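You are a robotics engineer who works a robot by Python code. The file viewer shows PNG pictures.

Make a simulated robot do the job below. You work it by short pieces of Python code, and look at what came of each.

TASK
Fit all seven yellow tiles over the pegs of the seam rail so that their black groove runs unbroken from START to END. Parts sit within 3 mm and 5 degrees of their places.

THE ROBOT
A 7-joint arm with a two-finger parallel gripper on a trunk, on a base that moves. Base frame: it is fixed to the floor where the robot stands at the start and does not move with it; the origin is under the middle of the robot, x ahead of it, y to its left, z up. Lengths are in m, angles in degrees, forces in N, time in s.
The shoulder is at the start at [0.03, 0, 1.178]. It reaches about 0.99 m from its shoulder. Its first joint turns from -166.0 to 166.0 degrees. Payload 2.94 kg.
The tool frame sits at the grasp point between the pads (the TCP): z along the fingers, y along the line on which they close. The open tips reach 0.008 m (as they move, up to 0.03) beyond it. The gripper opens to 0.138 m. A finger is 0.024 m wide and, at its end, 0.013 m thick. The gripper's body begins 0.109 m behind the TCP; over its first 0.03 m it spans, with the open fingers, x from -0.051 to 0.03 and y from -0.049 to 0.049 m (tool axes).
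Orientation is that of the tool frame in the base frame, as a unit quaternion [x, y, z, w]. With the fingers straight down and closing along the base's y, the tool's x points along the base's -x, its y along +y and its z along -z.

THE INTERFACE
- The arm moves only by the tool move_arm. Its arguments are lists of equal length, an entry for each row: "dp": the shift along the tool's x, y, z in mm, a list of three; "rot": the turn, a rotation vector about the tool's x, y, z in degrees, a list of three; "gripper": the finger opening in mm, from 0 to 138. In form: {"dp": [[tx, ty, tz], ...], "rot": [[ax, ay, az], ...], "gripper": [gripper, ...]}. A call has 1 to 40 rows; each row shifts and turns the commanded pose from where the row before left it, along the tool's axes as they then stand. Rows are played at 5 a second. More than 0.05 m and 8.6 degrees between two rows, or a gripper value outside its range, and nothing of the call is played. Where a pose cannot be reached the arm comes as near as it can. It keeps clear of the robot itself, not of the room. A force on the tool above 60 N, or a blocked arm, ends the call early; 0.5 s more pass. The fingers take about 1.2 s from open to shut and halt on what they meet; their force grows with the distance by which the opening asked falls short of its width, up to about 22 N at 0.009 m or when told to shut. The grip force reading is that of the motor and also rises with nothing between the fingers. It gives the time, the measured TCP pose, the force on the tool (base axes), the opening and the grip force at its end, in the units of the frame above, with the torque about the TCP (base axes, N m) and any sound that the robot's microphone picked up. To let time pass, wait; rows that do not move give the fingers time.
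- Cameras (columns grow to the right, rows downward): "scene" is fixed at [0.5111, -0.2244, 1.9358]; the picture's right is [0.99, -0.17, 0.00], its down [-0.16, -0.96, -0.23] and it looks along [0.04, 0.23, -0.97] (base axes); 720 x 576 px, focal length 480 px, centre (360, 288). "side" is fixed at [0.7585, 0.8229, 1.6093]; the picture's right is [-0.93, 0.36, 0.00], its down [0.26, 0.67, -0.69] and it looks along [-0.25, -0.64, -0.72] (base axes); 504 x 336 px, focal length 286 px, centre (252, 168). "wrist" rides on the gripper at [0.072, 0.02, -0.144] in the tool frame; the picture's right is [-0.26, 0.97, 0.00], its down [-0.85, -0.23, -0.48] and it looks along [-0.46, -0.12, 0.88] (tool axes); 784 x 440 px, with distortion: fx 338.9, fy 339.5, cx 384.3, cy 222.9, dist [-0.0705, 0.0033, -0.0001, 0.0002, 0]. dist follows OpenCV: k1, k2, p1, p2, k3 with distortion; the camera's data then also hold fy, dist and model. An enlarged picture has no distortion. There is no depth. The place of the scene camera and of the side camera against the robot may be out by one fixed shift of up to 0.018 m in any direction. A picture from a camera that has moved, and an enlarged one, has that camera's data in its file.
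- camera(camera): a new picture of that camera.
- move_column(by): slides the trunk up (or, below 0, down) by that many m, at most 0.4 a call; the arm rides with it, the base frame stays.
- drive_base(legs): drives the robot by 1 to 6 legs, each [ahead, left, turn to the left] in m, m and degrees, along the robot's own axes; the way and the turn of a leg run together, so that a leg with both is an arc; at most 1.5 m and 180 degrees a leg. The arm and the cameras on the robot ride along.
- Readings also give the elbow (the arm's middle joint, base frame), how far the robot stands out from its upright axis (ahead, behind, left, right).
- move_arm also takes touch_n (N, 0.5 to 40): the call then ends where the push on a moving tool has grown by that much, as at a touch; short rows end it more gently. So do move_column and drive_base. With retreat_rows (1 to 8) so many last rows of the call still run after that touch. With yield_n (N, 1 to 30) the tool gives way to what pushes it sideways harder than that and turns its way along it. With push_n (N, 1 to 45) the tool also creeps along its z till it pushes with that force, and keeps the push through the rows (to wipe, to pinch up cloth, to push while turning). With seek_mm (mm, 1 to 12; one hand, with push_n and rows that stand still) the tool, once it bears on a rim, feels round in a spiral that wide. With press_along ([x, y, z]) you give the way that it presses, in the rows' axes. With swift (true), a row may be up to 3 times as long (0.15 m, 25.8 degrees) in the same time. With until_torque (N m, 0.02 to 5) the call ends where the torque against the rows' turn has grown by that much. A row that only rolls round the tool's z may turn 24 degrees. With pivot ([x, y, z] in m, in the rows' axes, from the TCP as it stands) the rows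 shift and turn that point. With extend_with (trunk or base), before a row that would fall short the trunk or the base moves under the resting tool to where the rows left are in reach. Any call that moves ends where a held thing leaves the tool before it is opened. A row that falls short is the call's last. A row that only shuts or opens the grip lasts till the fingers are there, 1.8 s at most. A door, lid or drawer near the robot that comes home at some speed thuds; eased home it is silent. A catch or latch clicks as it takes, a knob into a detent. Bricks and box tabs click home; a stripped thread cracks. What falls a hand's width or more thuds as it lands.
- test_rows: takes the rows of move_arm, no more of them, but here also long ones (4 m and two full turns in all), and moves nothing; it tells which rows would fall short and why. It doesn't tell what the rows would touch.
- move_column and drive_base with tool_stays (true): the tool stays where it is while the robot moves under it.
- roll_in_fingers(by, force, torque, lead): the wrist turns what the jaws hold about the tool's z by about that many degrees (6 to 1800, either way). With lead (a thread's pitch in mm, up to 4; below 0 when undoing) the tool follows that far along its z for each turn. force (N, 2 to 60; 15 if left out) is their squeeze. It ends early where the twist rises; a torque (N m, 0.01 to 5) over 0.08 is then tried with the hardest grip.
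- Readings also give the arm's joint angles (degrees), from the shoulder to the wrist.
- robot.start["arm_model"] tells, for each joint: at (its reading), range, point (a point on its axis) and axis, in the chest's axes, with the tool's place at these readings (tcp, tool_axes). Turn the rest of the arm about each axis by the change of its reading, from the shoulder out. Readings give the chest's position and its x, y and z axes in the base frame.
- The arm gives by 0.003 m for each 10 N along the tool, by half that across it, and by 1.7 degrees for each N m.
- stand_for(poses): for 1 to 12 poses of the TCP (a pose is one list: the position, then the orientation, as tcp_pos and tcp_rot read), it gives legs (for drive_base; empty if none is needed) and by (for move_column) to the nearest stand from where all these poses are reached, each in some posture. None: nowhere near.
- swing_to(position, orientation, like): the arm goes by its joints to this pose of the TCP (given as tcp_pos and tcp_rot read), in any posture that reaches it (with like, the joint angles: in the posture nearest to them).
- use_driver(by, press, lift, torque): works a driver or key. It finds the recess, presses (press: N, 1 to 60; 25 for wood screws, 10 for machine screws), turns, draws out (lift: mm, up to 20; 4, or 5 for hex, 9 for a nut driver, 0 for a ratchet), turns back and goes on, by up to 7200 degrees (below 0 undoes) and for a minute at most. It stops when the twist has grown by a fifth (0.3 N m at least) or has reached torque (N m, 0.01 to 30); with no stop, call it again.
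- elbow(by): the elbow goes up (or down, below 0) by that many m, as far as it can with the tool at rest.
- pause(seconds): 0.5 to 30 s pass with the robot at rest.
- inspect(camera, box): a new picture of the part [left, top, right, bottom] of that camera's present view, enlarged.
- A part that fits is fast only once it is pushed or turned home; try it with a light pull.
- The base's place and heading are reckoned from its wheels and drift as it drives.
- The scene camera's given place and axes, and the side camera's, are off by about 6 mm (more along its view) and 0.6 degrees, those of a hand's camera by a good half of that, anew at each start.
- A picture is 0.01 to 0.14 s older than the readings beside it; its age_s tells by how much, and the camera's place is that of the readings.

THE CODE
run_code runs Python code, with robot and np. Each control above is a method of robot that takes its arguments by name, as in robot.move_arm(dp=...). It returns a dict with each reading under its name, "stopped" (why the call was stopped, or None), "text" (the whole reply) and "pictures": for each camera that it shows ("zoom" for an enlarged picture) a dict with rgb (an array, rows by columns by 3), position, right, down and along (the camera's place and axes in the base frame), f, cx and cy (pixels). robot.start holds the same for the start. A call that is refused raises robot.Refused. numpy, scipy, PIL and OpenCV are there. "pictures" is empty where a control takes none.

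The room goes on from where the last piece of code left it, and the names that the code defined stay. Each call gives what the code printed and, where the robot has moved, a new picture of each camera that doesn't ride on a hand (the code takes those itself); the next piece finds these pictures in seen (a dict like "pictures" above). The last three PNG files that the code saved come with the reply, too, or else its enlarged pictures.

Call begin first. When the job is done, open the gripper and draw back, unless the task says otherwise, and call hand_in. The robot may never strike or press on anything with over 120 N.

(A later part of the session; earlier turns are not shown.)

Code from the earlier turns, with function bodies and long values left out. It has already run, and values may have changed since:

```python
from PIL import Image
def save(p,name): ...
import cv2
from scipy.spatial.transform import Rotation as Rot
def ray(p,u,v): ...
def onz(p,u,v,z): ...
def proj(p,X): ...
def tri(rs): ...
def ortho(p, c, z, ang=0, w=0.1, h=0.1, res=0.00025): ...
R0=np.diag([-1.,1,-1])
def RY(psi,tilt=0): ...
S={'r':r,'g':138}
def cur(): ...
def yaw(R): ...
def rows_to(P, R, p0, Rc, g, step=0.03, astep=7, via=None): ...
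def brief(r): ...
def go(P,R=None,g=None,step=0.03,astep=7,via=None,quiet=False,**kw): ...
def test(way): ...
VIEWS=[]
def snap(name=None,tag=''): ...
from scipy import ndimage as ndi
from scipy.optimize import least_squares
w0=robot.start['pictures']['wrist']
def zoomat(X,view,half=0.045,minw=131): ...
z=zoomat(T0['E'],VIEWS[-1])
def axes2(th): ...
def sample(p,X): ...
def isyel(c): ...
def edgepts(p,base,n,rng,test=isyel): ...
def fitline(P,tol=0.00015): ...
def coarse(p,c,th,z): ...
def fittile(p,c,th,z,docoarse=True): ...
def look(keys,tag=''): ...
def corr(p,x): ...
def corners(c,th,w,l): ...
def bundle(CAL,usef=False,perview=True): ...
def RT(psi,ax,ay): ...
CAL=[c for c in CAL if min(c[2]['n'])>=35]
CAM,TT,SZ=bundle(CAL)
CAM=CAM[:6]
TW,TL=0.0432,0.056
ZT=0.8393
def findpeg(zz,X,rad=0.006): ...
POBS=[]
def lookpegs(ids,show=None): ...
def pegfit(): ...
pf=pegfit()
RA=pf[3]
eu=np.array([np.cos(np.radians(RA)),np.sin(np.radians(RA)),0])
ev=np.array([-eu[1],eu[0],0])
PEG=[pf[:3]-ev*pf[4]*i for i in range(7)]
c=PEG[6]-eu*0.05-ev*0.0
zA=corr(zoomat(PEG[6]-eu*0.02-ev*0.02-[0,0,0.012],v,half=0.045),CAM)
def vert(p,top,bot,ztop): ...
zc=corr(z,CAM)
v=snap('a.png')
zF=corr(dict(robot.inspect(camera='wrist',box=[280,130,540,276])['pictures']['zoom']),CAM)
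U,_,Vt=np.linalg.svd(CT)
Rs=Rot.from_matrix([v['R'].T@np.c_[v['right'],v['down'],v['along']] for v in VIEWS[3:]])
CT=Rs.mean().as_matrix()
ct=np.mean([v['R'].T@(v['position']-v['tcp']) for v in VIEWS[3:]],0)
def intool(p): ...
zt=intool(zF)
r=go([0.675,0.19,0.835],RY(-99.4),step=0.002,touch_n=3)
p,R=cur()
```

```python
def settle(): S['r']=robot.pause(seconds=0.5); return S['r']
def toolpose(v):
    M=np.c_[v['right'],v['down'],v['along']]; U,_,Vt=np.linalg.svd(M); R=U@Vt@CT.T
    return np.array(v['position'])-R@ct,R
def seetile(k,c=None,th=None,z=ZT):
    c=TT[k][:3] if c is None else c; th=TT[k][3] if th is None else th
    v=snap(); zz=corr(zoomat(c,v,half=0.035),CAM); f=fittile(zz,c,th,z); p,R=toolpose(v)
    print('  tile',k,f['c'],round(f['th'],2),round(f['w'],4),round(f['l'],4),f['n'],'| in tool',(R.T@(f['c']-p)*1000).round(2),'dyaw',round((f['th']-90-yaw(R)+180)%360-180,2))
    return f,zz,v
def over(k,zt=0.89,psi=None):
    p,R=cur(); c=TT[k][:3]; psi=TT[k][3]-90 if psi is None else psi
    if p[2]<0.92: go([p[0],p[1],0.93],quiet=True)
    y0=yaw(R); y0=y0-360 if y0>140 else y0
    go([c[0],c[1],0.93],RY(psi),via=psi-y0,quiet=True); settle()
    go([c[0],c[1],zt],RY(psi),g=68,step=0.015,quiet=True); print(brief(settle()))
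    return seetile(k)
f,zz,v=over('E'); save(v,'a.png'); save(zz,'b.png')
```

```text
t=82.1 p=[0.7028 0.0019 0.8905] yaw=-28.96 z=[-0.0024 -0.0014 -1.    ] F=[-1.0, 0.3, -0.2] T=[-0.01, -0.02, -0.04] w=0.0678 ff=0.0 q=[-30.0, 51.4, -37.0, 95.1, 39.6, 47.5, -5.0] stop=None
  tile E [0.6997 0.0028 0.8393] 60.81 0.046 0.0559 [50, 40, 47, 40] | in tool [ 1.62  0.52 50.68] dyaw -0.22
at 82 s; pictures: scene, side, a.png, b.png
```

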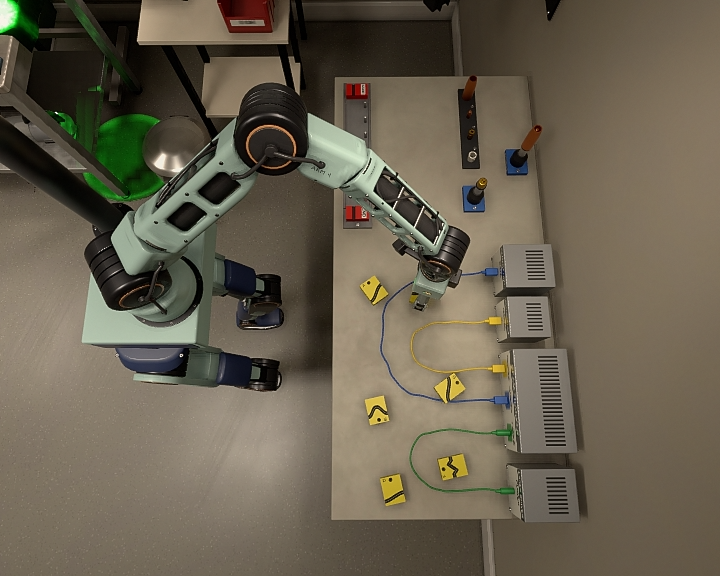

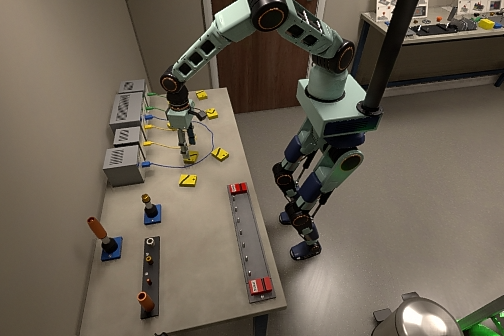

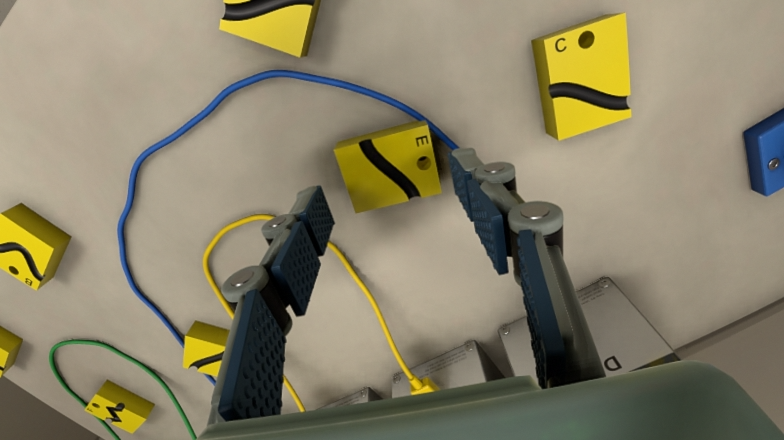

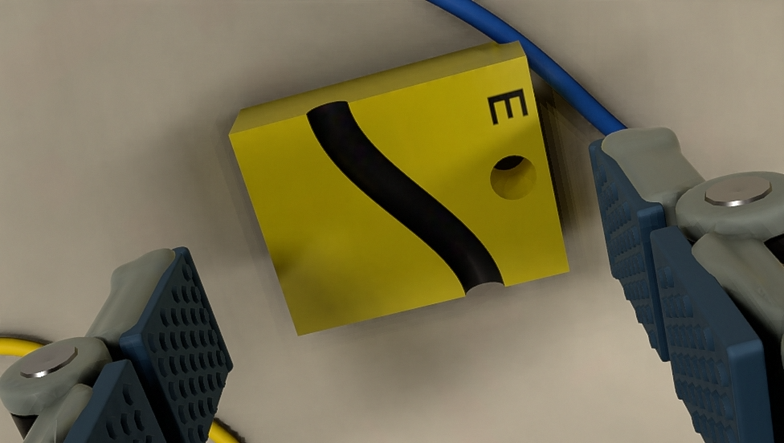

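```python
def isyel(c): return (c[...,0]>45)&(c[...,2]<0.5*c[...,0])&(c[...,1]>0.7*c[...,0])
def edgeuv(p,base,n,rin,rout,ming=0.35):
    s=np.arange(-rin,rout+1e-9,0.00005); X=base[:,None,:]+s[None,:,None]*n[:,None,:]
    col,ok=sample(p,X); out=[]
    for i in range(len(base)):
        if not ok[i].all(): continue
        c=col[i]
        if not isyel(c[:4].mean(0)): continue
        g=np.linalg.norm(ndi.gaussian_filter1d(c,1.5,axis=0,order=1),axis=1); k=np.argmax(g)
        if g[k]<ming or k<3 or k>len(s)-4: continue
        lo=max(0,k-7); hi=min(len(s),k+8); w=np.clip(g[lo:hi]-0.6*g[k],0,None)
        out.append(base[i]+n[i]*(w@s[lo:hi])/w.sum())
    return np.array(out).reshape(-1,3)
HY,HR=0.021,0.0042
def fit4(p,c,th,z,freez=True,rngs=(0.002,0.001,0.0006),zs=0.002,tilt=False):
    # plane normal +z in p's frame
    x=np.array([c[0],c[1],z,th,0,0.]); o=np.array(p['position'])
    def frame(x):
        M=Rot.from_euler('z',x[3]-90,degrees=True).as_matrix()@Rot.from_rotvec([x[4],x[5],0],degrees=True).as_matrix(); return x[:3],M
    for rng in rngs:
        c,M=frame(x); ex,ey=M[:,0],M[:,1]; E=[]
        for n,t,h,l in((ey,ex,TL/2,TW/2),(ex,ey,TW/2,TL/2),(-ey,ex,TL/2,TW/2),(-ex,ey,TW/2,TL/2)):
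            b=c+n*h+np.linspace(-l+0.002,l-0.002,60)[:,None]*t
            E.append(edgeuv(p,b,np.tile(n,(60,1)),rng,rng))
        a=np.linspace(0,2*np.pi,40,endpoint=False); n=np.outer(np.cos(a),ex)+np.outer(np.sin(a),ey)
        E.append(edgeuv(p,c+ey*HY+n*HR,-n,min(rng,0.0015),rng))
        def loc(x,P):
            c,M=frame(x); d=P-o; return (o+d*(((c-o)@M[:,2])/(d@M[:,2]))[:,None]-c)@M
        def parts(x):
            L=[loc(x,e) for e in E]
            return [L[0][:,1]-TL/2,L[1][:,0]-TW/2,-L[2][:,1]-TL/2,-L[3][:,0]-TW/2,np.hypot(L[4][:,0],L[4][:,1]-HY)-HR]
        def res(x): return np.r_[np.concatenate(parts(x))/0.0001,(x[2]-z)/(zs if freez else 1e-6),x[4:]/(2 if (tilt and rng==rngs[-1]) else 0.001)]
        x=least_squares(res,x,loss='cauchy',f_scale=max(1,rng/0.0004),x_scale=[1e-3,1e-3,1e-3,1,1,1]).x
    P=parts(x); c,M=frame(x)
    return dict(c=c,th=x[3],M=M,tilt=x[4:],n=[int((abs(a)<0.0002).sum()) for a in P],med=[round(float(np.median(a))*1000,2) if len(a) else None for a in P],hole=c+M[:,1]*HY,H=loc(x,E[4]))
def draw(p,f):
    im=np.ascontiguousarray(p['rgb']).copy(); c,M=f['c'],f['M']
    C=np.array([c+M@[a*TW/2,b*TL/2,0] for a,b in((1,1),(1,-1),(-1,-1),(-1,1))])
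    a=np.linspace(0,2*np.pi,30); H=f['hole']+HR*(np.outer(np.cos(a),M[:,0])+np.outer(np.sin(a),M[:,1]))
    for Q in(C,H): cv2.polylines(im,[np.round(proj(p,Q)*16).astype(np.int32)],True,(255,0,255),1,cv2.LINE_AA,4)
    return im
for q in (zz,corr(z,CAM),corr(CAL[8][1],CAM)):
    kk='E' if q is not None else None
    try:
        f=fit4(q,TT['E'][:3],TT['E'][3],ZT,tilt=True); H=f['H']
        s=least_squares(lambda y:np.hypot(H[:,0]-y[0],H[:,1]-y[1])-y[2],[0,HY,HR],loss='cauchy',f_scale=1e-4)
        print(f['c'],f['th'],f['tilt'],f['n'],f['med'],s.x*1000)
        if q is zz: Image.fromarray(draw(q,f)).save('a.png')
    except Exception as e: print(e)
```

```text
[0.7011 0.002  0.8392] 60.8110741517981 [0.0407 0.2153] [60, 51, 60, 51, 29] [-0.0, -0.01, 0.0, 0.0, 0.13] [ 0.0026 21.1442  4.3311]
[0.7013 0.001  0.839 ] 60.82333628468745 [0.0992 0.1626] [60, 51, 60, 51, 26] [-0.02, -0.0, 0.0, -0.01, 0.14] [ 0.0059 21.1743  4.3248]
[0.7019 0.0017 0.8402] 60.781622363291525 [-0.0541  0.0493] [60, 51, 60, 51, 25] [-0.02, -0.0, -0.0, -0.0, 0.14] [-0.0008 21.1697  4.3268]
at 82 s; pictures: a.png
```

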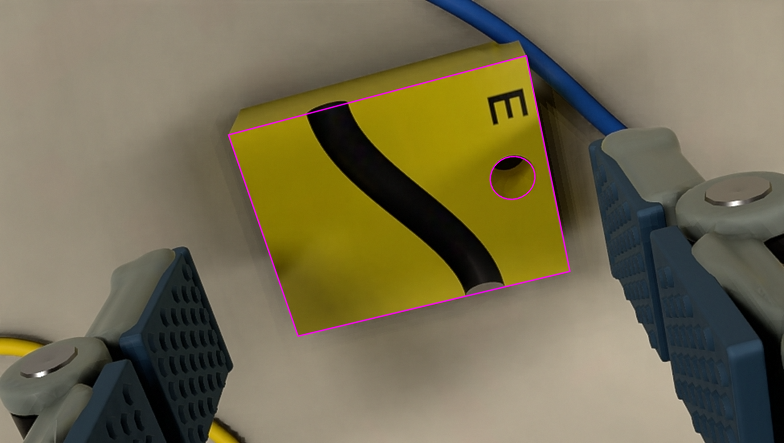

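```python
HY,HR=0.02115,0.00433
def rel(d,dyaw=0,g=None,step=0.01,quiet=False,**kw):
    p,R=cur(); return go(p+np.array(d),Rot.from_euler('z',dyaw,degrees=True).as_matrix()@R,g=g,step=step,astep=3,quiet=quiet,**kw)
def seetile(k,c=None,th=None,z=None):
    c=TT[k][:3] if c is None else c; th=TT[k][3] if th is None else th; z=ZT if z is None else z
    v=snap(); zz=corr(zoomat(c,v,half=0.035),CAM); f=fit4(zz,c,th,z,rngs=(0.003,0.0015,0.001,0.0006)); p,R=toolpose(v)
    f['tool']=R.T@(f['c']-p); f['dyaw']=(f['th']-90-yaw(R)+180)%360-180; f['p']=p; f['R']=R
    print('  tile',k,f['c'],round(f['th'],2),f['n'],f['med'],'| in tool',(f['tool']*1000).round(2),'dyaw',round(f['dyaw'],2))
    return f,zz,v
def grip(g,n=1):
    S['g']=g; S['r']=robot.move_arm(dp=[[0,0,0]]*n,rot=[[0,0,0]]*n,gripper=[g]*n); print(brief(S['r'])); return S['r']
GZ=0.0155 # TCP above tile top
def lower(k):
    f,zz,v=seetile(k); d=f['c']-f['p']
    rel([d[0],d[1],d[2]+GZ+0.012],f['dyaw'],quiet=True); settle()
    f,zz,v=seetile(k); d=f['c']-f['p']
    r=rel([d[0],d[1],d[2]+GZ],f['dyaw'],step=0.004,touch_n=4,quiet=True); print(brief(settle()))
    return seetile(k)
f,zz,v=lower('E'); Image.fromarray(draw(zz,f)).save('a.png')
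```

```text
tile E [0.7011 0.002  0.8391] 60.8 [60, 51, 60, 51, 40] [0.01, -0.03, 0.02, -0.01, 0.0] | in tool [-0.02  0.49 50.93] dyaw -0.23
  tile E [0.7017 0.001  0.839 ] 60.74 [60, 51, 60, 51, 33] [0.03, -0.04, 0.02, -0.02, -0.03] | in tool [ 0.97  0.04 27.62] dyaw -0.23
t=85.3 p=[0.702  0.0027 0.855 ] yaw=-28.96 z=[ 0.0039 -0.001  -1.    ] F=[0.4, 0.8, 0.4] T=[0.03, 0.0, 0.0] w=0.0678 ff=0.0 q=[-28.5, 54.5, -34.3, 95.2, 41.5, 43.5, -6.3] stop=None
  tile E [0.7014 0.001  0.8386] 60.81 [60, 51, 60, 50, 34] [0.03, -0.03, 0.0, -0.01, -0.02] | in tool [-0.42 -0.06 16.68] dyaw -0.2
at 85 s; pictures: scene, side, a.png
```

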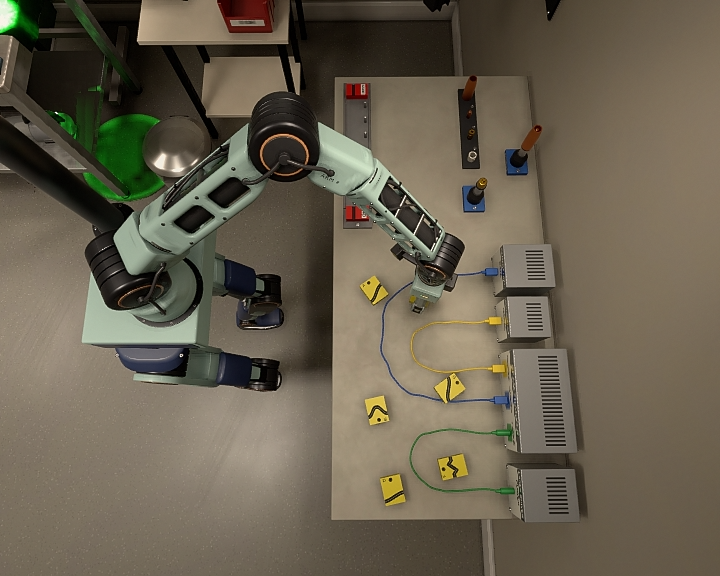

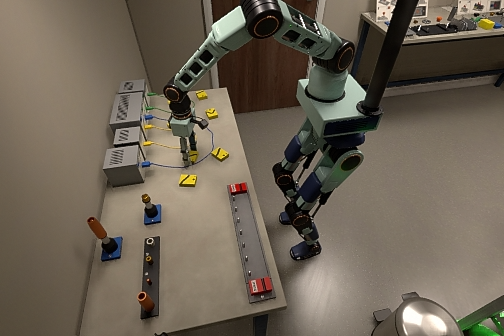

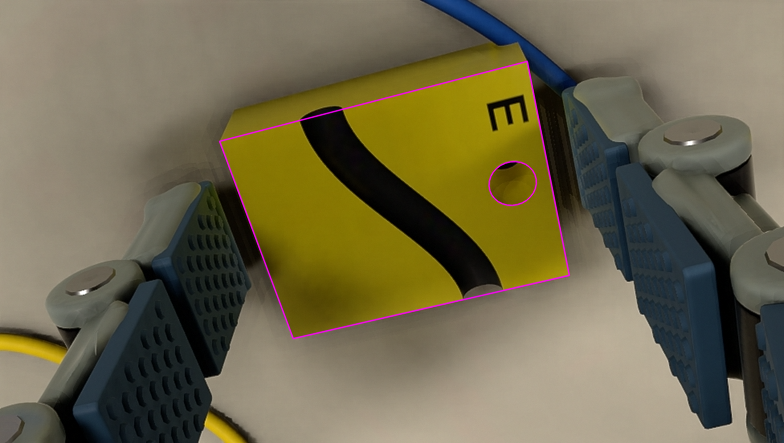

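```python
rel([0,0,-0.001],quiet=True)
grip(58); grip(46); grip(46,2)
FLIP=np.diag([-1.,1,-1])
def inhand(c0=(0,0,0.0155),zz=None):
    # fit in a tool-fixed frame with z up: F = FLIP*tool
    v=snap(); p,R=toolpose(v)
    zz=zoomat(p+R@np.array(c0),v,half=0.035); q=intool(zz)
    for k in('position','right','down','along'): q[k]=FLIP@q[k]
    c=FLIP@np.array(c0); f=fit4(q,c,90,c[2],rngs=(0.003,0.0015,0.001,0.0006),tilt=True)
    f['tool']=FLIP@f['c']; f['holet']=FLIP@f['hole']; f['Mt']=FLIP@f['M']
    print('  in hand',(f['tool']*1000).round(2),'yaw',round(f['th']-90,2),'tilt',f['tilt'].round(2),f['n'],f['med'])
    return f,q,v
h,q,v=inhand(); Image.fromarray(draw(q,h)).save('a.png')
rel([0,0,0.012],step=0.004); rel([0,0,0.04]); settle()
h,q,v=inhand(); Image.fromarray(draw(q,h)).save('b.png'); save(v,'c.png')
```

```text
t=86.3 p=[0.7042 0.0021 0.8557] yaw=-28.96 z=[ 0.0019 -0.0005 -1.    ] F=[-0.2, -0.3, -0.7] T=[0.01, -0.01, -0.02] w=0.058 ff=0.3 q=[-28.4, 54.7, -34.3, 94.9, 41.6, 43.6, -6.2] stop=None
t=86.9 p=[0.7042 0.0021 0.8556] yaw=-28.96 z=[ 0.0019 -0.0005 -1.    ] F=[0.2, -0.1, 0.1] T=[0.0, 0.02, 0.0] w=0.0558 ff=20.9 q=[-28.4, 54.7, -34.3, 94.9, 41.6, 43.6, -6.2] stop=None
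t=87.4 p=[0.7042 0.0021 0.8557] yaw=-28.96 z=[ 0.0019 -0.0005 -1.    ] F=[-0.6, 0.2, 0.1] T=[-0.05, -0.04, 0.03] w=0.0558 ff=20.6 q=[-28.4, 54.7, -34.3, 94.9, 41.6, 43.6, -6.2] stop=None
  in hand [ 0.51 -0.46 15.58] yaw -0.21 tilt [0.07 0.51] [60, 51, 29, 51, 38] [-0.02, -0.0, -0.0, 0.0, 0.01]
t=88.6 p=[0.7026 0.0021 0.8658] yaw=-28.96 z=[ 0.0039 -0.001  -1.    ] F=[0.2, -0.5, -0.6] T=[-0.02, 0.0, 0.0] w=0.0558 ff=20.5 q=[-28.8, 53.5, -34.9, 95.1, 40.8, 44.5, -5.7] stop=None
t=90.0 p=[0.7023 0.0028 0.9067] yaw=-28.96 z=[ 0.0019 -0.0005 -1.    ] F=[-0.2, 0.0, -0.6] T=[-0.01, 0.04, 0.0] w=0.0558 ff=20.8 q=[-31.0, 49.8, -38.2, 95.7, 39.0, 48.4, -4.6] stop=None
  in hand [ 0.43 -0.47 15.72] yaw -0.21 tilt [-0.07  0.51] [56, 51, 30, 51, 39] [-0.02, -0.0, 0.0, -0.0, 0.01]
at 90 s; pictures: scene, side, a.png, b.png, c.png
```

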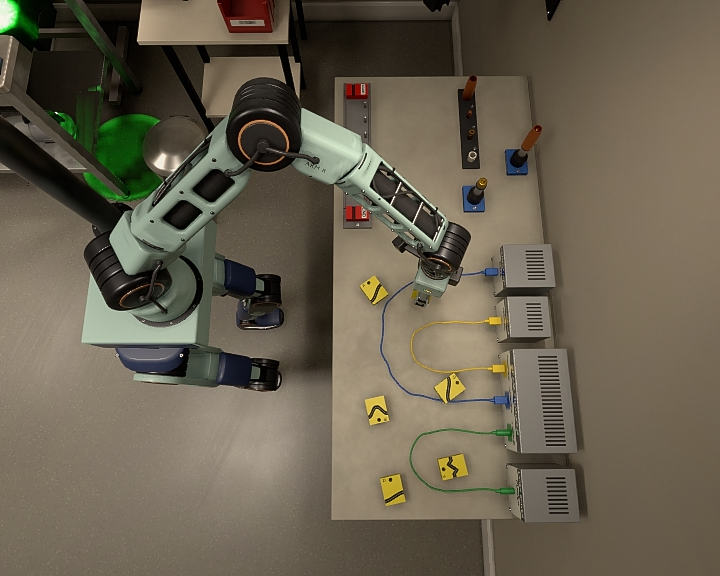

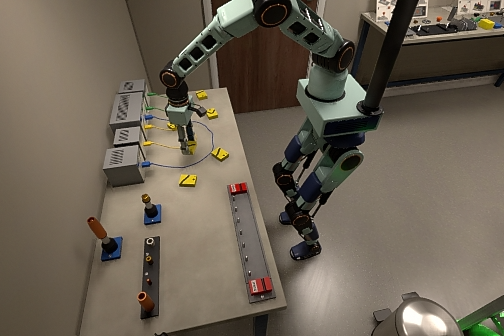

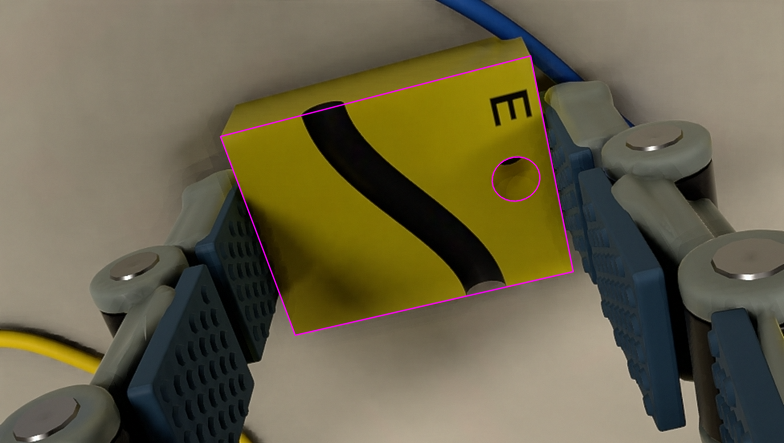

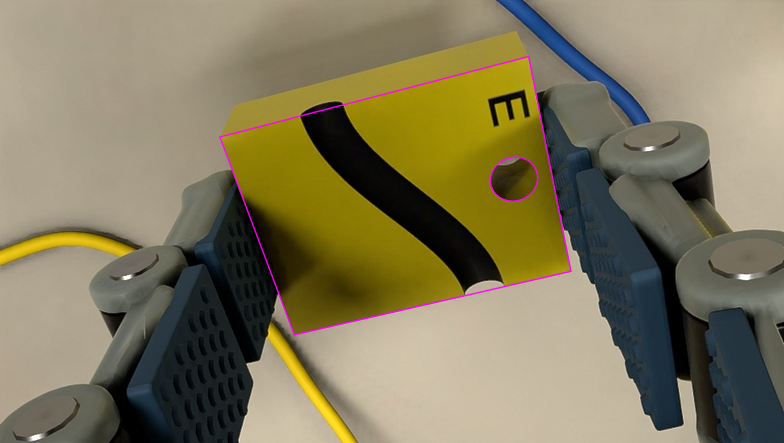

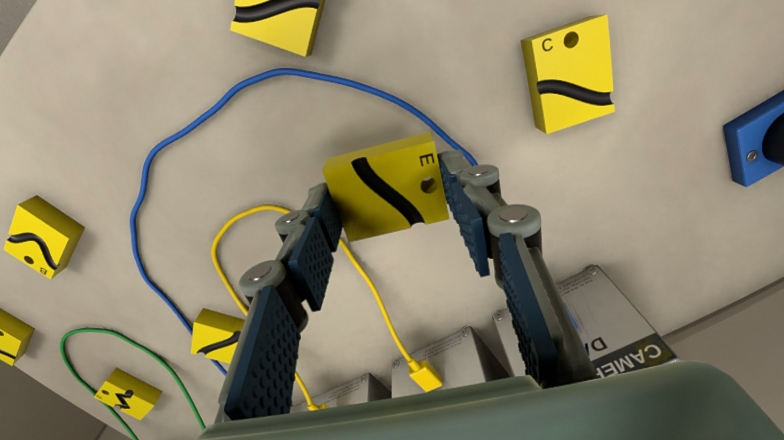

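```python
TH_=0.017
def holebot(h): return h['holet']-h['Mt'][:,2]*TH_
def hover(i,h,clear=0.006):
    p,R=cur(); psi=RA-90-(h['th']-90); Rg=RY(psi); P=PEG[i]+[0,0,clear]-Rg@holebot(h)
    if p[2]<0.925: go([p[0],p[1],0.93],quiet=True)
    y0=yaw(R); y0=y0-360 if y0>140 else y0
    go([P[0],P[1],0.93],Rg,via=psi-y0,quiet=True); settle()
    go(P,Rg,step=0.01,quiet=True); print(brief(settle()))
def locate(i,h,ids=None):
    v=snap(); vc=corr(v,CAM); p,R=toolpose(v); obs=[]; ims=[]
    for j in (ids if ids is not None else [j for j in range(7) if j!=i]):
        uv=proj(vc,PEG[j])[0]
        if not(20<uv[1]<330) : continue
        zz=corr(zoomat(PEG[j],v,half=0.015),CAM); P,s,_=findpeg(zz,PEG[j],0.007)
        im=ortho(zz,P,P[2],RA-90,0.02,0.02,0.0001).copy(); cv2.circle(im,(100,100),22,(255,0,255),1); ims.append(im)
        d=P-PEG[j]; print(f'   peg {j} du {d@eu*1000:.2f} dv {d@ev*1000:.2f} s {s:.0f}')
        if s>45: obs.append((j,(P-zz['position'])/np.linalg.norm(P-zz['position'])))
    o=vc['position']
    def res(x):
        Rz=Rot.from_euler('z',x[3],degrees=True).as_matrix(); out=[x[:3]/[0.0015,0.0015,0.0008],[x[3]/0.3]]
        for j,d in obs: out.append(np.cross(PEG[j]-o-x[:3],Rz@d)/(0.00012*(1+0.5*max(0,j-i-1))))
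        return np.concatenate(out)
    x=least_squares(res,np.zeros(4),x_scale=[1e-3]*3+[1],loss='soft_l1').x; Rz=Rot.from_euler('z',x[3],degrees=True).as_matrix()
    W=lambda t:o+x[:3]+Rz@(p+R@t-o)
    hb=W(holebot(h)); e=hb-PEG[i]; dy=yaw(R)+x[3]+h['th']-RA
    up=R@h['Mt'][:,2]
    print(f'  hole-peg: du {e@eu*1000:.2f} dv {e@ev*1000:.2f} dz {e[2]*1000:.2f} dyaw {dy:.2f} lean u,v {np.degrees(up@eu):.2f} {np.degrees(up@ev):.2f} (shift {x[:3]*1000}, {x[3]:.2f})')
    return dict(e=e,dyaw=dy,v=v,ims=ims,hb=hb,p=p,R=R)
hover(0,h); L=locate(0,h); save(L['v'],'a.png'); Image.fromarray(np.hstack(L['ims'])).save('b.png')
h2,q,v=inhand(); Image.fromarray(draw(q,h2)).save('c.png')
```

```text
t=97.7 p=[0.6378 0.5202 0.8899] yaw=-99.41 z=[ 0.0046  0.0039 -1.    ] F=[-0.6, -1.0, 5.3] T=[-0.04, -0.04, 0.0] w=0.0558 ff=20.3 q=[-75.8, 72.2, -49.2, 57.1, 50.5, 68.9, 122.9] stop=None
   peg 1 du -0.51 dv 1.72 s 97
   peg 2 du -0.54 dv 2.16 s 69
  hole-peg: du 3.71 dv -2.63 dz 5.35 dyaw -0.23 lean u,v -0.17 -0.71 (shift [ 0.2402 -1.31    0.8491], 0.03)
  in hand [ 0.55 -0.42 20.43] yaw -0.04 tilt [-0.15  0.14] [36, 51, 59, 51, 40] [-0.02, -0.0, 0.0, -0.0, -0.0]
at 98 s; pictures: scene, side, a.png, b.png, c.png
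```

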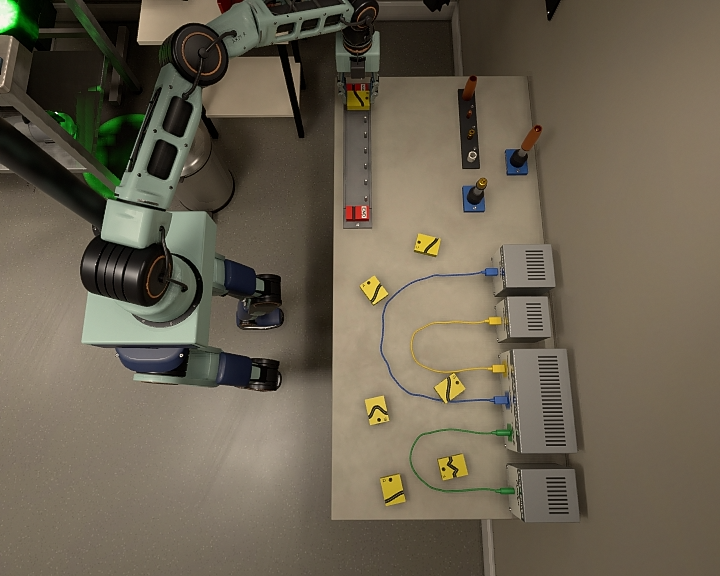

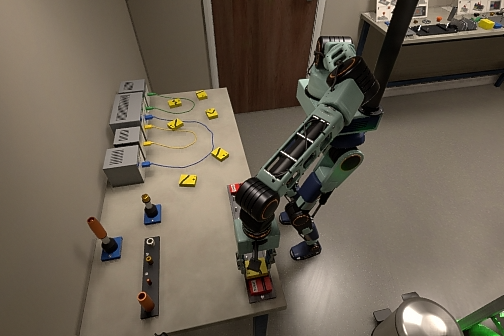

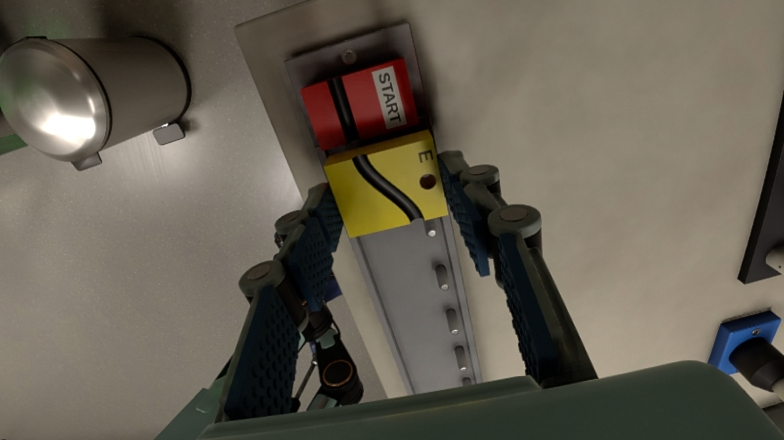

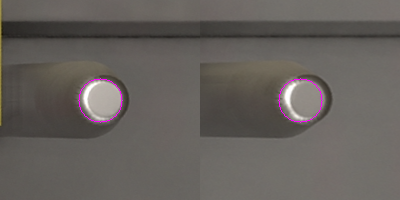

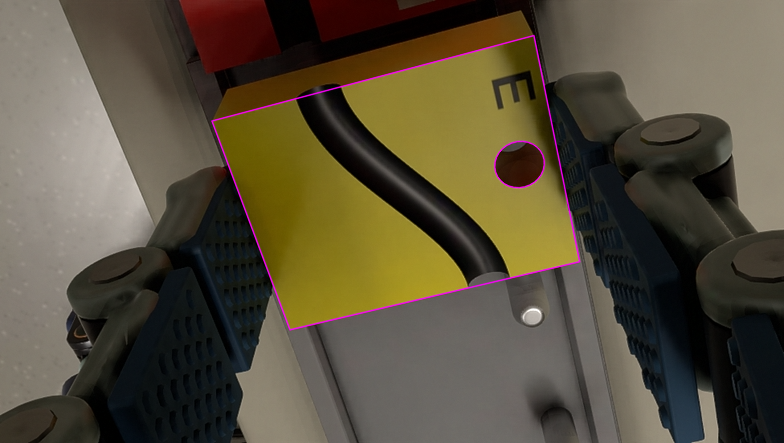

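```python
idx=[len(VIEWS)-4,len(VIEWS)-3,len(VIEWS)-1]
ims=[cv2.resize(VIEWS[i]['rgb'][115:300,270:520],None,fx=2.6,fy=2.6,interpolation=cv2.INTER_CUBIC) for i in idx]
a,b=[cv2.cvtColor(x,cv2.COLOR_RGB2GRAY) for x in ims[1:]]
Image.fromarray(np.vstack([np.hstack(ims[:2]),np.hstack([ims[2],np.dstack([a,b,b])])])).save('a.png')
print([VIEWS[i]['tcp'] for i in idx])
zs_=robot.inspect(camera='side',box=[218,245,302,301])['pictures']['zoom']; save(zs_,'b.png')
zs_=robot.inspect(camera='scene',box=[298,50,418,146])['pictures']['zoom']; save(zs_,'c.png')
```

```text
[array([0.7042, 0.0021, 0.8557]), array([0.7021, 0.0026, 0.9066]), array([0.6378, 0.5202, 0.8899])]
at 98 s; pictures: a.png, b.png, c.png
```

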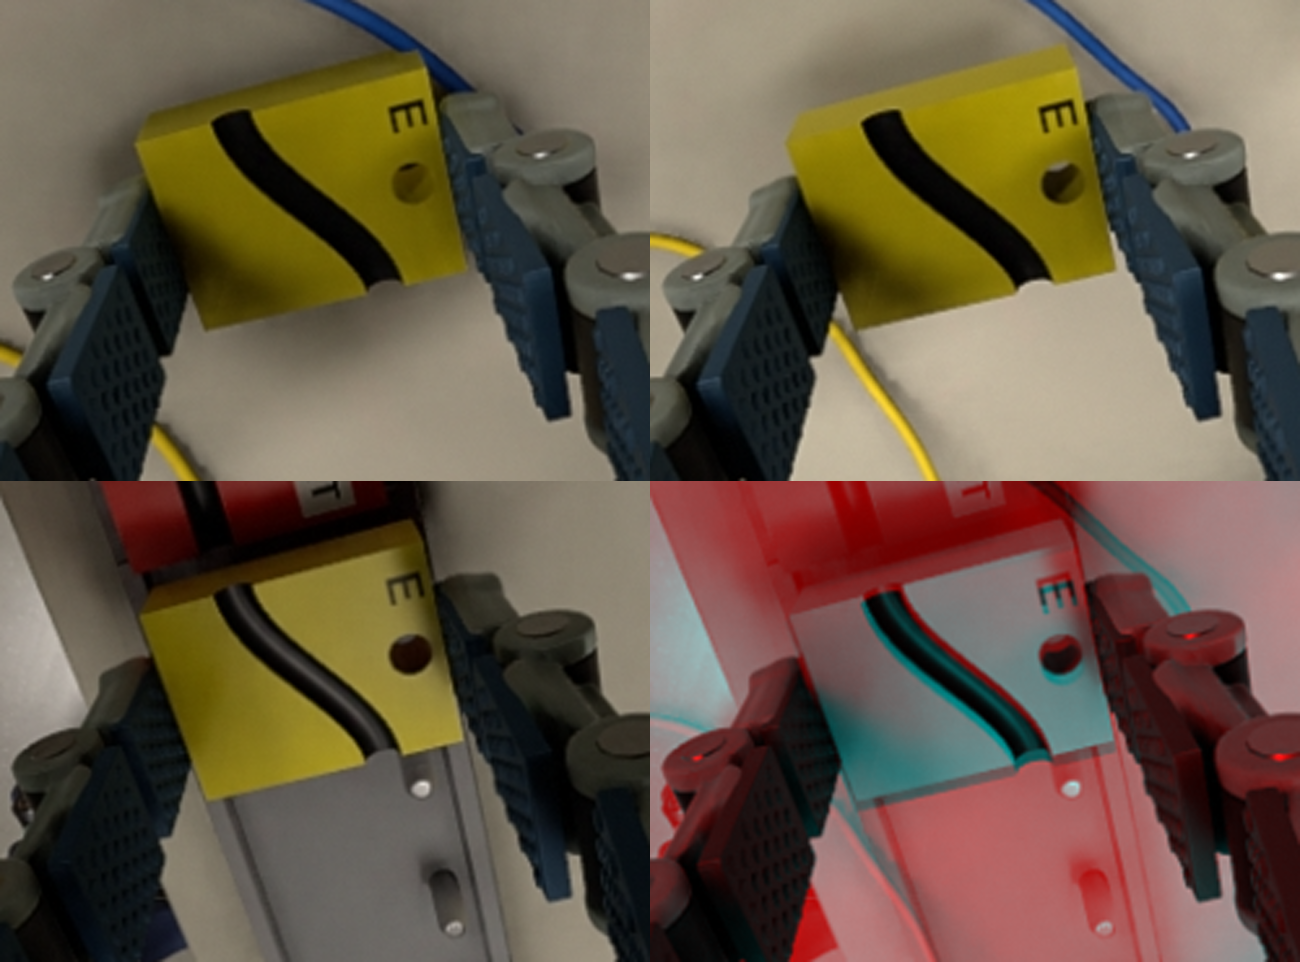

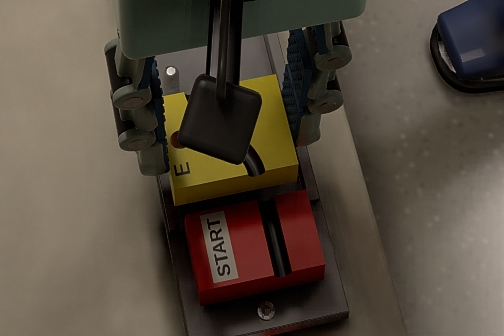

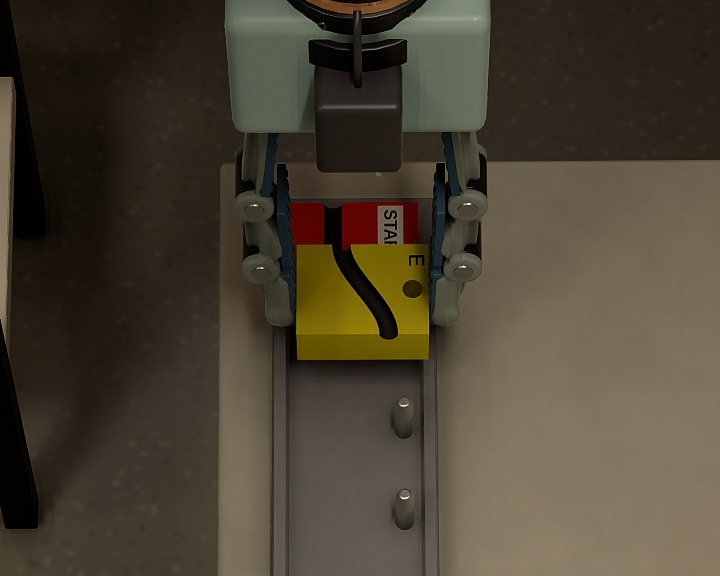

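```python
rel([0,0,0.0025]); print(brief(settle()))
h,q,v=inhand((0,0,0.0204)); L=locate(0,h,[1,2])
```

```text
t=98.2 p=[0.6347 0.5217 0.8909] yaw=-99.33 z=[ 0.0046  0.0039 -1.    ] F=[-0.4, -0.6, 0.8] T=[-0.03, -0.03, -0.01] w=0.0558 ff=20.6 q=[-76.0, 72.0, -49.1, 57.5, 50.5, 68.8, 122.8] stop=None
t=98.7 p=[0.6347 0.5217 0.891 ] yaw=-99.33 z=[ 0.0031  0.0026 -1.    ] F=[0.1, 0.5, 0.7] T=[0.05, -0.06, -0.03] w=0.0558 ff=20.7 q=[-76.0, 72.0, -49.1, 57.4, 50.5, 68.8, 122.8] stop=None
  in hand [ 0.49 -0.43 20.59] yaw -0.1 tilt [-0.3   0.03] [36, 51, 58, 51, 40] [-0.0, 0.0, 0.02, -0.0, 0.0]
   peg 1 du -0.84 dv 1.43 s 101
   peg 2 du -0.90 dv 1.56 s 66
  hole-peg: du 2.55 dv -2.10 dz 1.05 dyaw -0.06 lean u,v 0.18 -0.24 (shift [ 0.4903 -1.3487  0.3155], 0.07)
at 99 s; pictures: scene, side, 263_zoom.png, 265_zoom.png, 266_zoom.png
```

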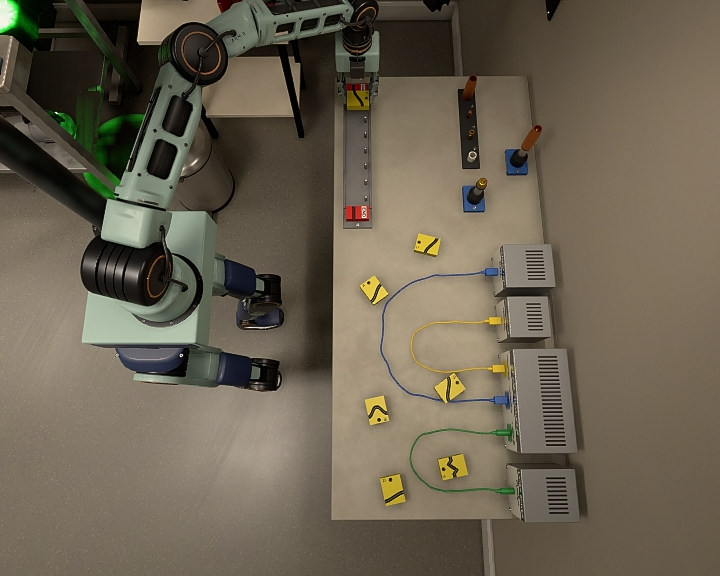

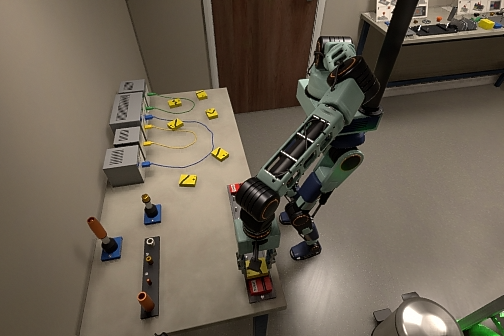

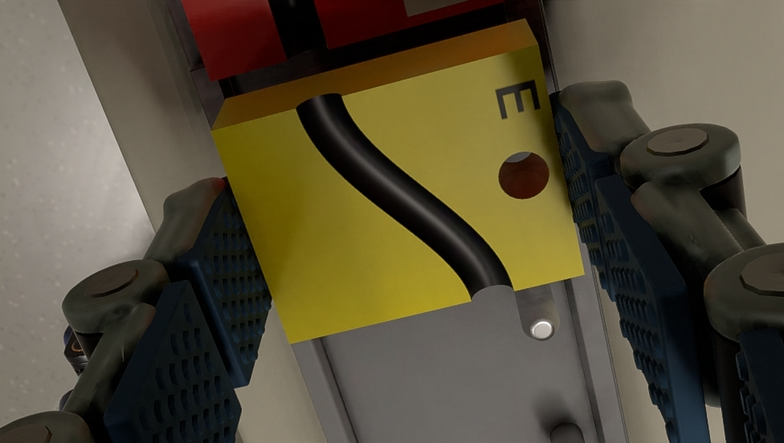

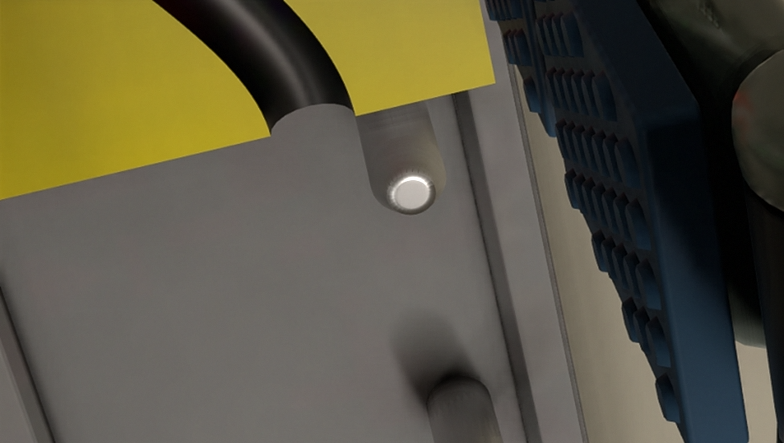

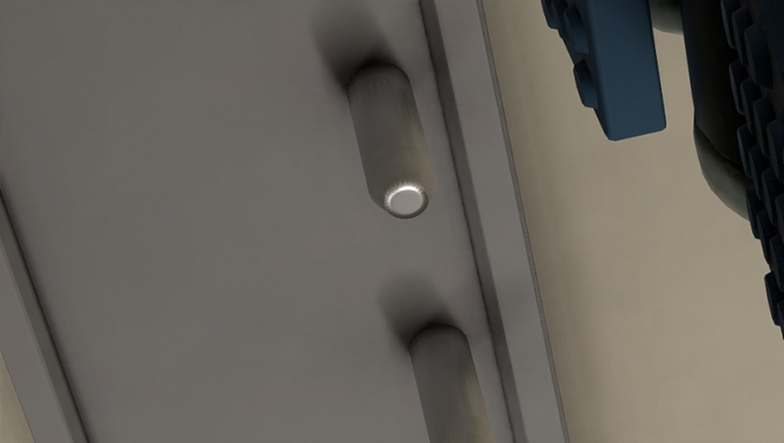

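```python
e=L['e']; rel([-e[0],-e[1],0.0005],-L['dyaw']); print(brief(settle()))
h,q,v=inhand(h['tool']); L=locate(0,h,[1,2]); save(v,'a.png')
```

```text
t=99.4 p=[0.6351 0.5235 0.8905] yaw=-99.33 z=[ 0.0031  0.0026 -1.    ] F=[-0.9, 0.1, -0.3] T=[-0.01, 0.0, 0.0] w=0.0558 ff=20.7 q=[-76.2, 72.0, -49.1, 57.2, 50.4, 69.0, 123.1] stop=None
t=99.9 p=[0.6349 0.5236 0.8905] yaw=-99.33 z=[ 0.0031  0.0026 -1.    ] F=[-0.9, -0.6, -0.9] T=[0.0, -0.01, -0.01] w=0.0558 ff=20.9 q=[-76.2, 72.0, -49.1, 57.3, 50.4, 68.9, 123.1] stop=None
  in hand [ 0.49 -0.43 20.59] yaw -0.09 tilt [-0.27  0.04] [37, 51, 58, 51, 40] [-0.0, 0.0, 0.02, -0.0, 0.0]
   peg 1 du -0.59 dv 1.34 s 102
   peg 2 du -0.61 dv 1.48 s 67
  hole-peg: du 0.24 dv -0.33 dz 1.51 dyaw -0.06 lean u,v 0.18 -0.21 (shift [ 0.3283 -1.232   0.315 ], 0.03)
at 100 s; pictures: scene, side, a.png
```

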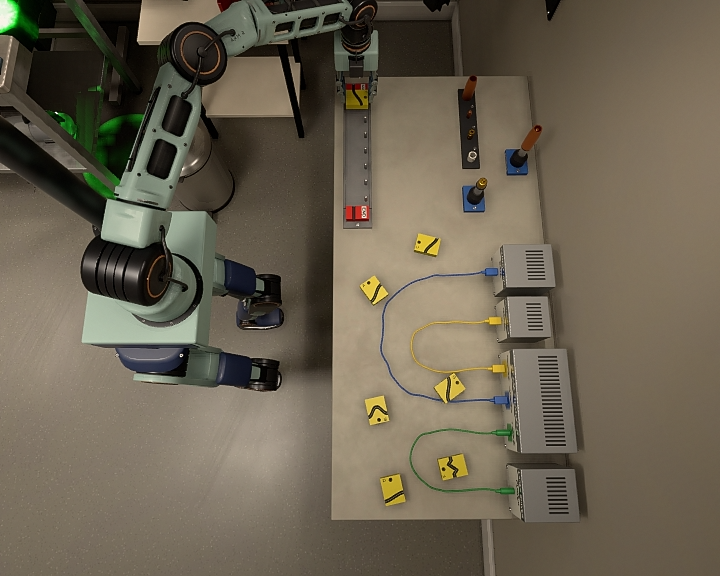

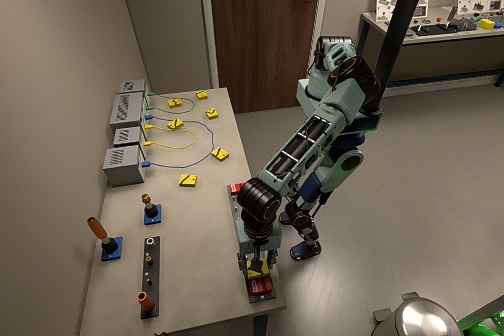

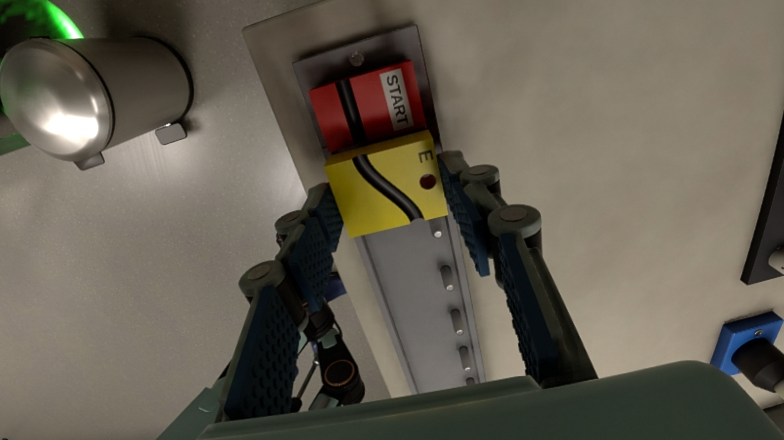

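```python
e=L['e']; z0=L['p'][2]
r=rel([-e[0],-e[1],-0.008],step=0.0015,touch_n=6); print(brief(settle()))
h,q,v=inhand(h['tool']); L=locate(0,h,[1,2]); Image.fromarray(draw(q,h)).save('a.png')
```

```text
t=101.6 p=[0.6343 0.5221 0.8843] yaw=-99.33 z=[ 0.0031  0.0026 -1.    ] F=[0.2, -0.1, 0.4] T=[-0.02, 0.01, 0.01] w=0.0558 ff=21.1 q=[-76.1, 72.6, -48.8, 57.1, 50.5, 68.4, 123.2] stop=None
t=102.1 p=[0.6344 0.5221 0.8842] yaw=-99.33 z=[ 0.0031  0.0026 -1.    ] F=[-0.6, -0.5, 0.2] T=[-0.05, 0.02, 0.0] w=0.0558 ff=20.8 q=[-76.1, 72.6, -48.8, 57.1, 50.5, 68.4, 123.2] stop=None
  in hand [ 0.5  -0.43 20.58] yaw -0.11 tilt [-0.3   0.02] [36, 51, 58, 51, 39] [-0.0, -0.0, 0.02, -0.0, 0.0]
   peg 1 du -0.67 dv 1.26 s 94
   peg 2 du -0.64 dv 1.31 s 62
  hole-peg: du 0.01 dv 0.53 dz -4.91 dyaw -0.07 lean u,v 0.13 -0.26 (shift [ 0.4566 -1.232   0.1815], 0.00)
at 102 s; pictures: scene, side, a.png
```

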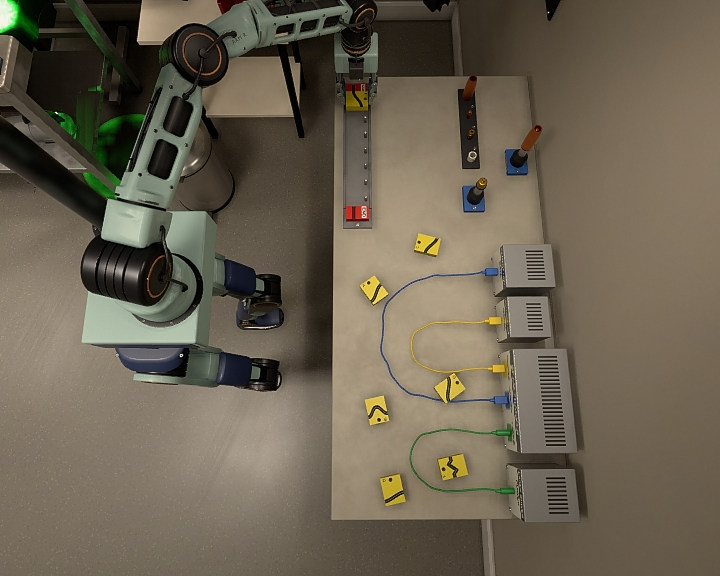

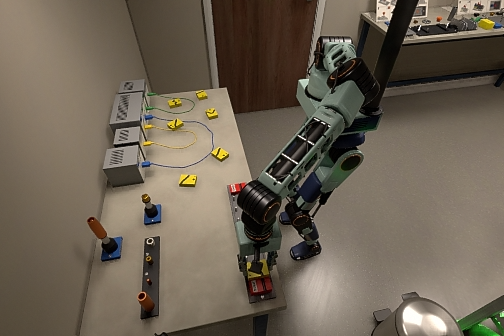

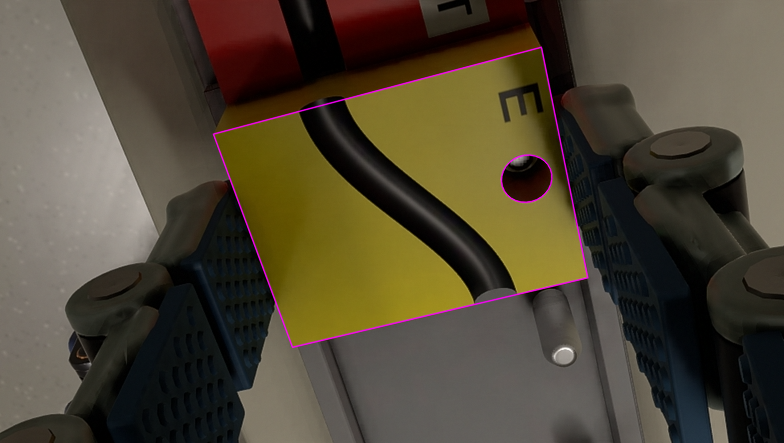

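```python
r=rel([0,0,-0.021],step=0.0015,touch_n=6); print(brief(settle()))
h,q,v=inhand(h['tool']); L=locate(0,h,[1,2]); Image.fromarray(draw(q,h)).save('a.png')
```

```text
t=105.5 p=[0.635  0.5244 0.8685] yaw=-98.92 z=[ 0.0013 -0.0015 -1.    ] F=[0.2, -0.3, 0.3] T=[-0.01, 0.0, -0.04] w=0.0558 ff=21.0 q=[-75.6, 74.0, -47.9, 56.4, 50.5, 67.3, 123.0] stop=stopped in row 15: the force on the tool changed by as much as was asked; the commanded pose now lies on the row's line, as far along as the tool got
t=106.1 p=[0.6345 0.5246 0.8685] yaw=-99.01 z=[ 0.0026 -0.003  -1.    ] F=[0.8, -1.6, 0.5] T=[-0.05, -0.02, -0.07] w=0.0558 ff=20.4 q=[-75.7, 74.0, -48.0, 56.4, 50.5, 67.4, 123.2] stop=None
  in hand [ 0.53 -0.44 20.51] yaw -0.08 tilt [-0.25  0.08] [39, 51, 60, 51, 25] [0.0, -0.0, -0.0, -0.0, 0.01]
   peg 1 du -0.75 dv 0.44 s 72
   peg 2 du -0.82 dv 0.45 s 60
  hole-peg: du -0.12 dv 0.61 dz -20.27 dyaw 0.30 lean u,v 0.08 -0.02 (shift [ 0.5465 -0.4871  0.0664], 0.07)
at 106 s; pictures: scene, side, a.png
```

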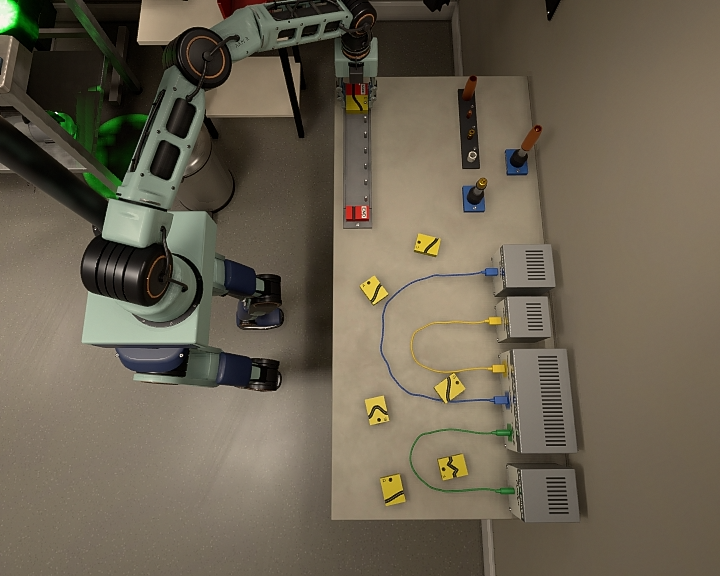

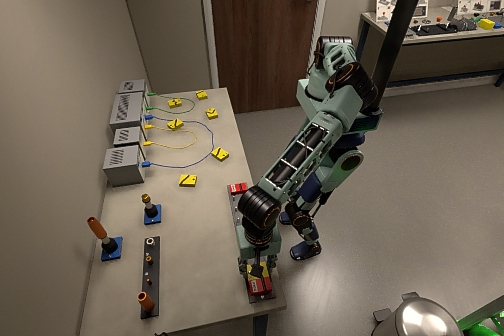

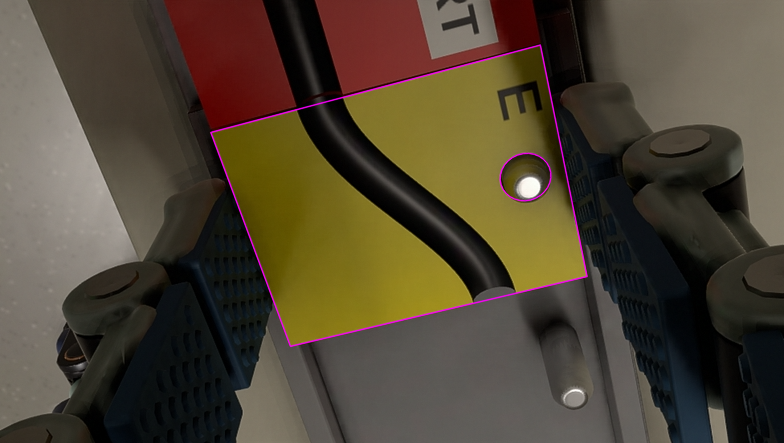

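```python
rel([0,0,-0.0015],-0.3); print(brief(settle()))
h,q,v=inhand(h['tool']); L=locate(0,h,[1,2])
grip(66); grip(66)
rel([0,0,0.012],step=0.004); rel([0,0,0.025]); settle()
SLOT=[PEG[i]-eu*HY for i in range(7)]
f,zz,v=seetile('E',SLOT[0],RA,0.8475); Image.fromarray(draw(zz,f)).save('a.png'); save(zz,'b.png')
```

```text
t=106.5 p=[0.6347 0.5248 0.8686] yaw=-99.49 z=[-0.0043 -0.0011 -1.    ] F=[-2.1, -2.9, 4.7] T=[-0.03, -0.05, -0.03] w=0.0558 ff=21.1 q=[-75.3, 74.3, -47.9, 55.6, 50.5, 68.0, 124.0] stop=None
t=107.0 p=[0.6347 0.5248 0.8686] yaw=-99.57 z=[-0.0043 -0.0011 -1.    ] F=[-1.9, -2.5, 4.1] T=[-0.03, -0.08, -0.05] w=0.0558 ff=20.7 q=[-75.3, 74.3, -47.9, 55.7, 50.5, 67.9, 124.0] stop=None
  in hand [ 0.5  -0.44 20.51] yaw -0.09 tilt [-0.27  0.16] [42, 51, 59, 51, 26] [0.0, -0.0, 0.0, -0.01, 0.02]
   peg 1 du -0.82 dv 1.50 s 73
   peg 2 du -0.85 dv 1.66 s 58
  hole-peg: du -0.25 dv 0.58 dz -20.38 dyaw -0.28 lean u,v 0.34 -0.02 (shift [ 0.5041 -1.3506  0.3693], 0.04)
t=107.9 p=[0.6348 0.5248 0.8689] yaw=-99.49 z=[-0.0056  0.0005 -1.    ] F=[-0.7, -0.3, -0.3] T=[-0.02, -0.01, -0.01] w=0.0655 ff=0.7 q=[-75.3, 74.2, -47.8, 55.7, 50.5, 68.0, 123.8] stop=None
t=108.2 p=[0.635  0.5246 0.869 ] yaw=-99.49 z=[-0.0056  0.0005 -1.    ] F=[-0.7, 0.0, 0.6] T=[0.01, -0.03, -0.02] w=0.0655 ff=0.1 q=[-75.2, 74.2, -47.8, 55.7, 50.5, 68.0, 123.8] stop=None
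t=109.5 p=[0.6341 0.5239 0.8785] yaw=-99.49 z=[-0.0056  0.0005 -1.    ] F=[-0.1, -0.3, 0.3] T=[0.02, -0.02, 0.01] w=0.0655 ff=0.1 q=[-75.5, 73.1, -48.0, 56.1, 50.0, 68.6, 123.9] stop=None
t=110.6 p=[0.6348 0.5261 0.9049] yaw=-99.49 z=[-0.0056  0.0005 -1.    ] F=[-0.5, -0.4, -0.1] T=[-0.03, -0.03, 0.0] w=0.0655 ff=0.0 q=[-75.6, 71.0, -48.5, 56.1, 48.9, 70.5, 124.2] stop=None
  tile E [0.6341 0.5258 0.8478] -9.67 [60, 51, 60, 51, 24] [0.01, -0.03, 0.01, -0.02, 0.03] | in tool [ 0.33 -0.33 55.71] dyaw -0.17
at 111 s; pictures: scene, side, a.png, b.png
```

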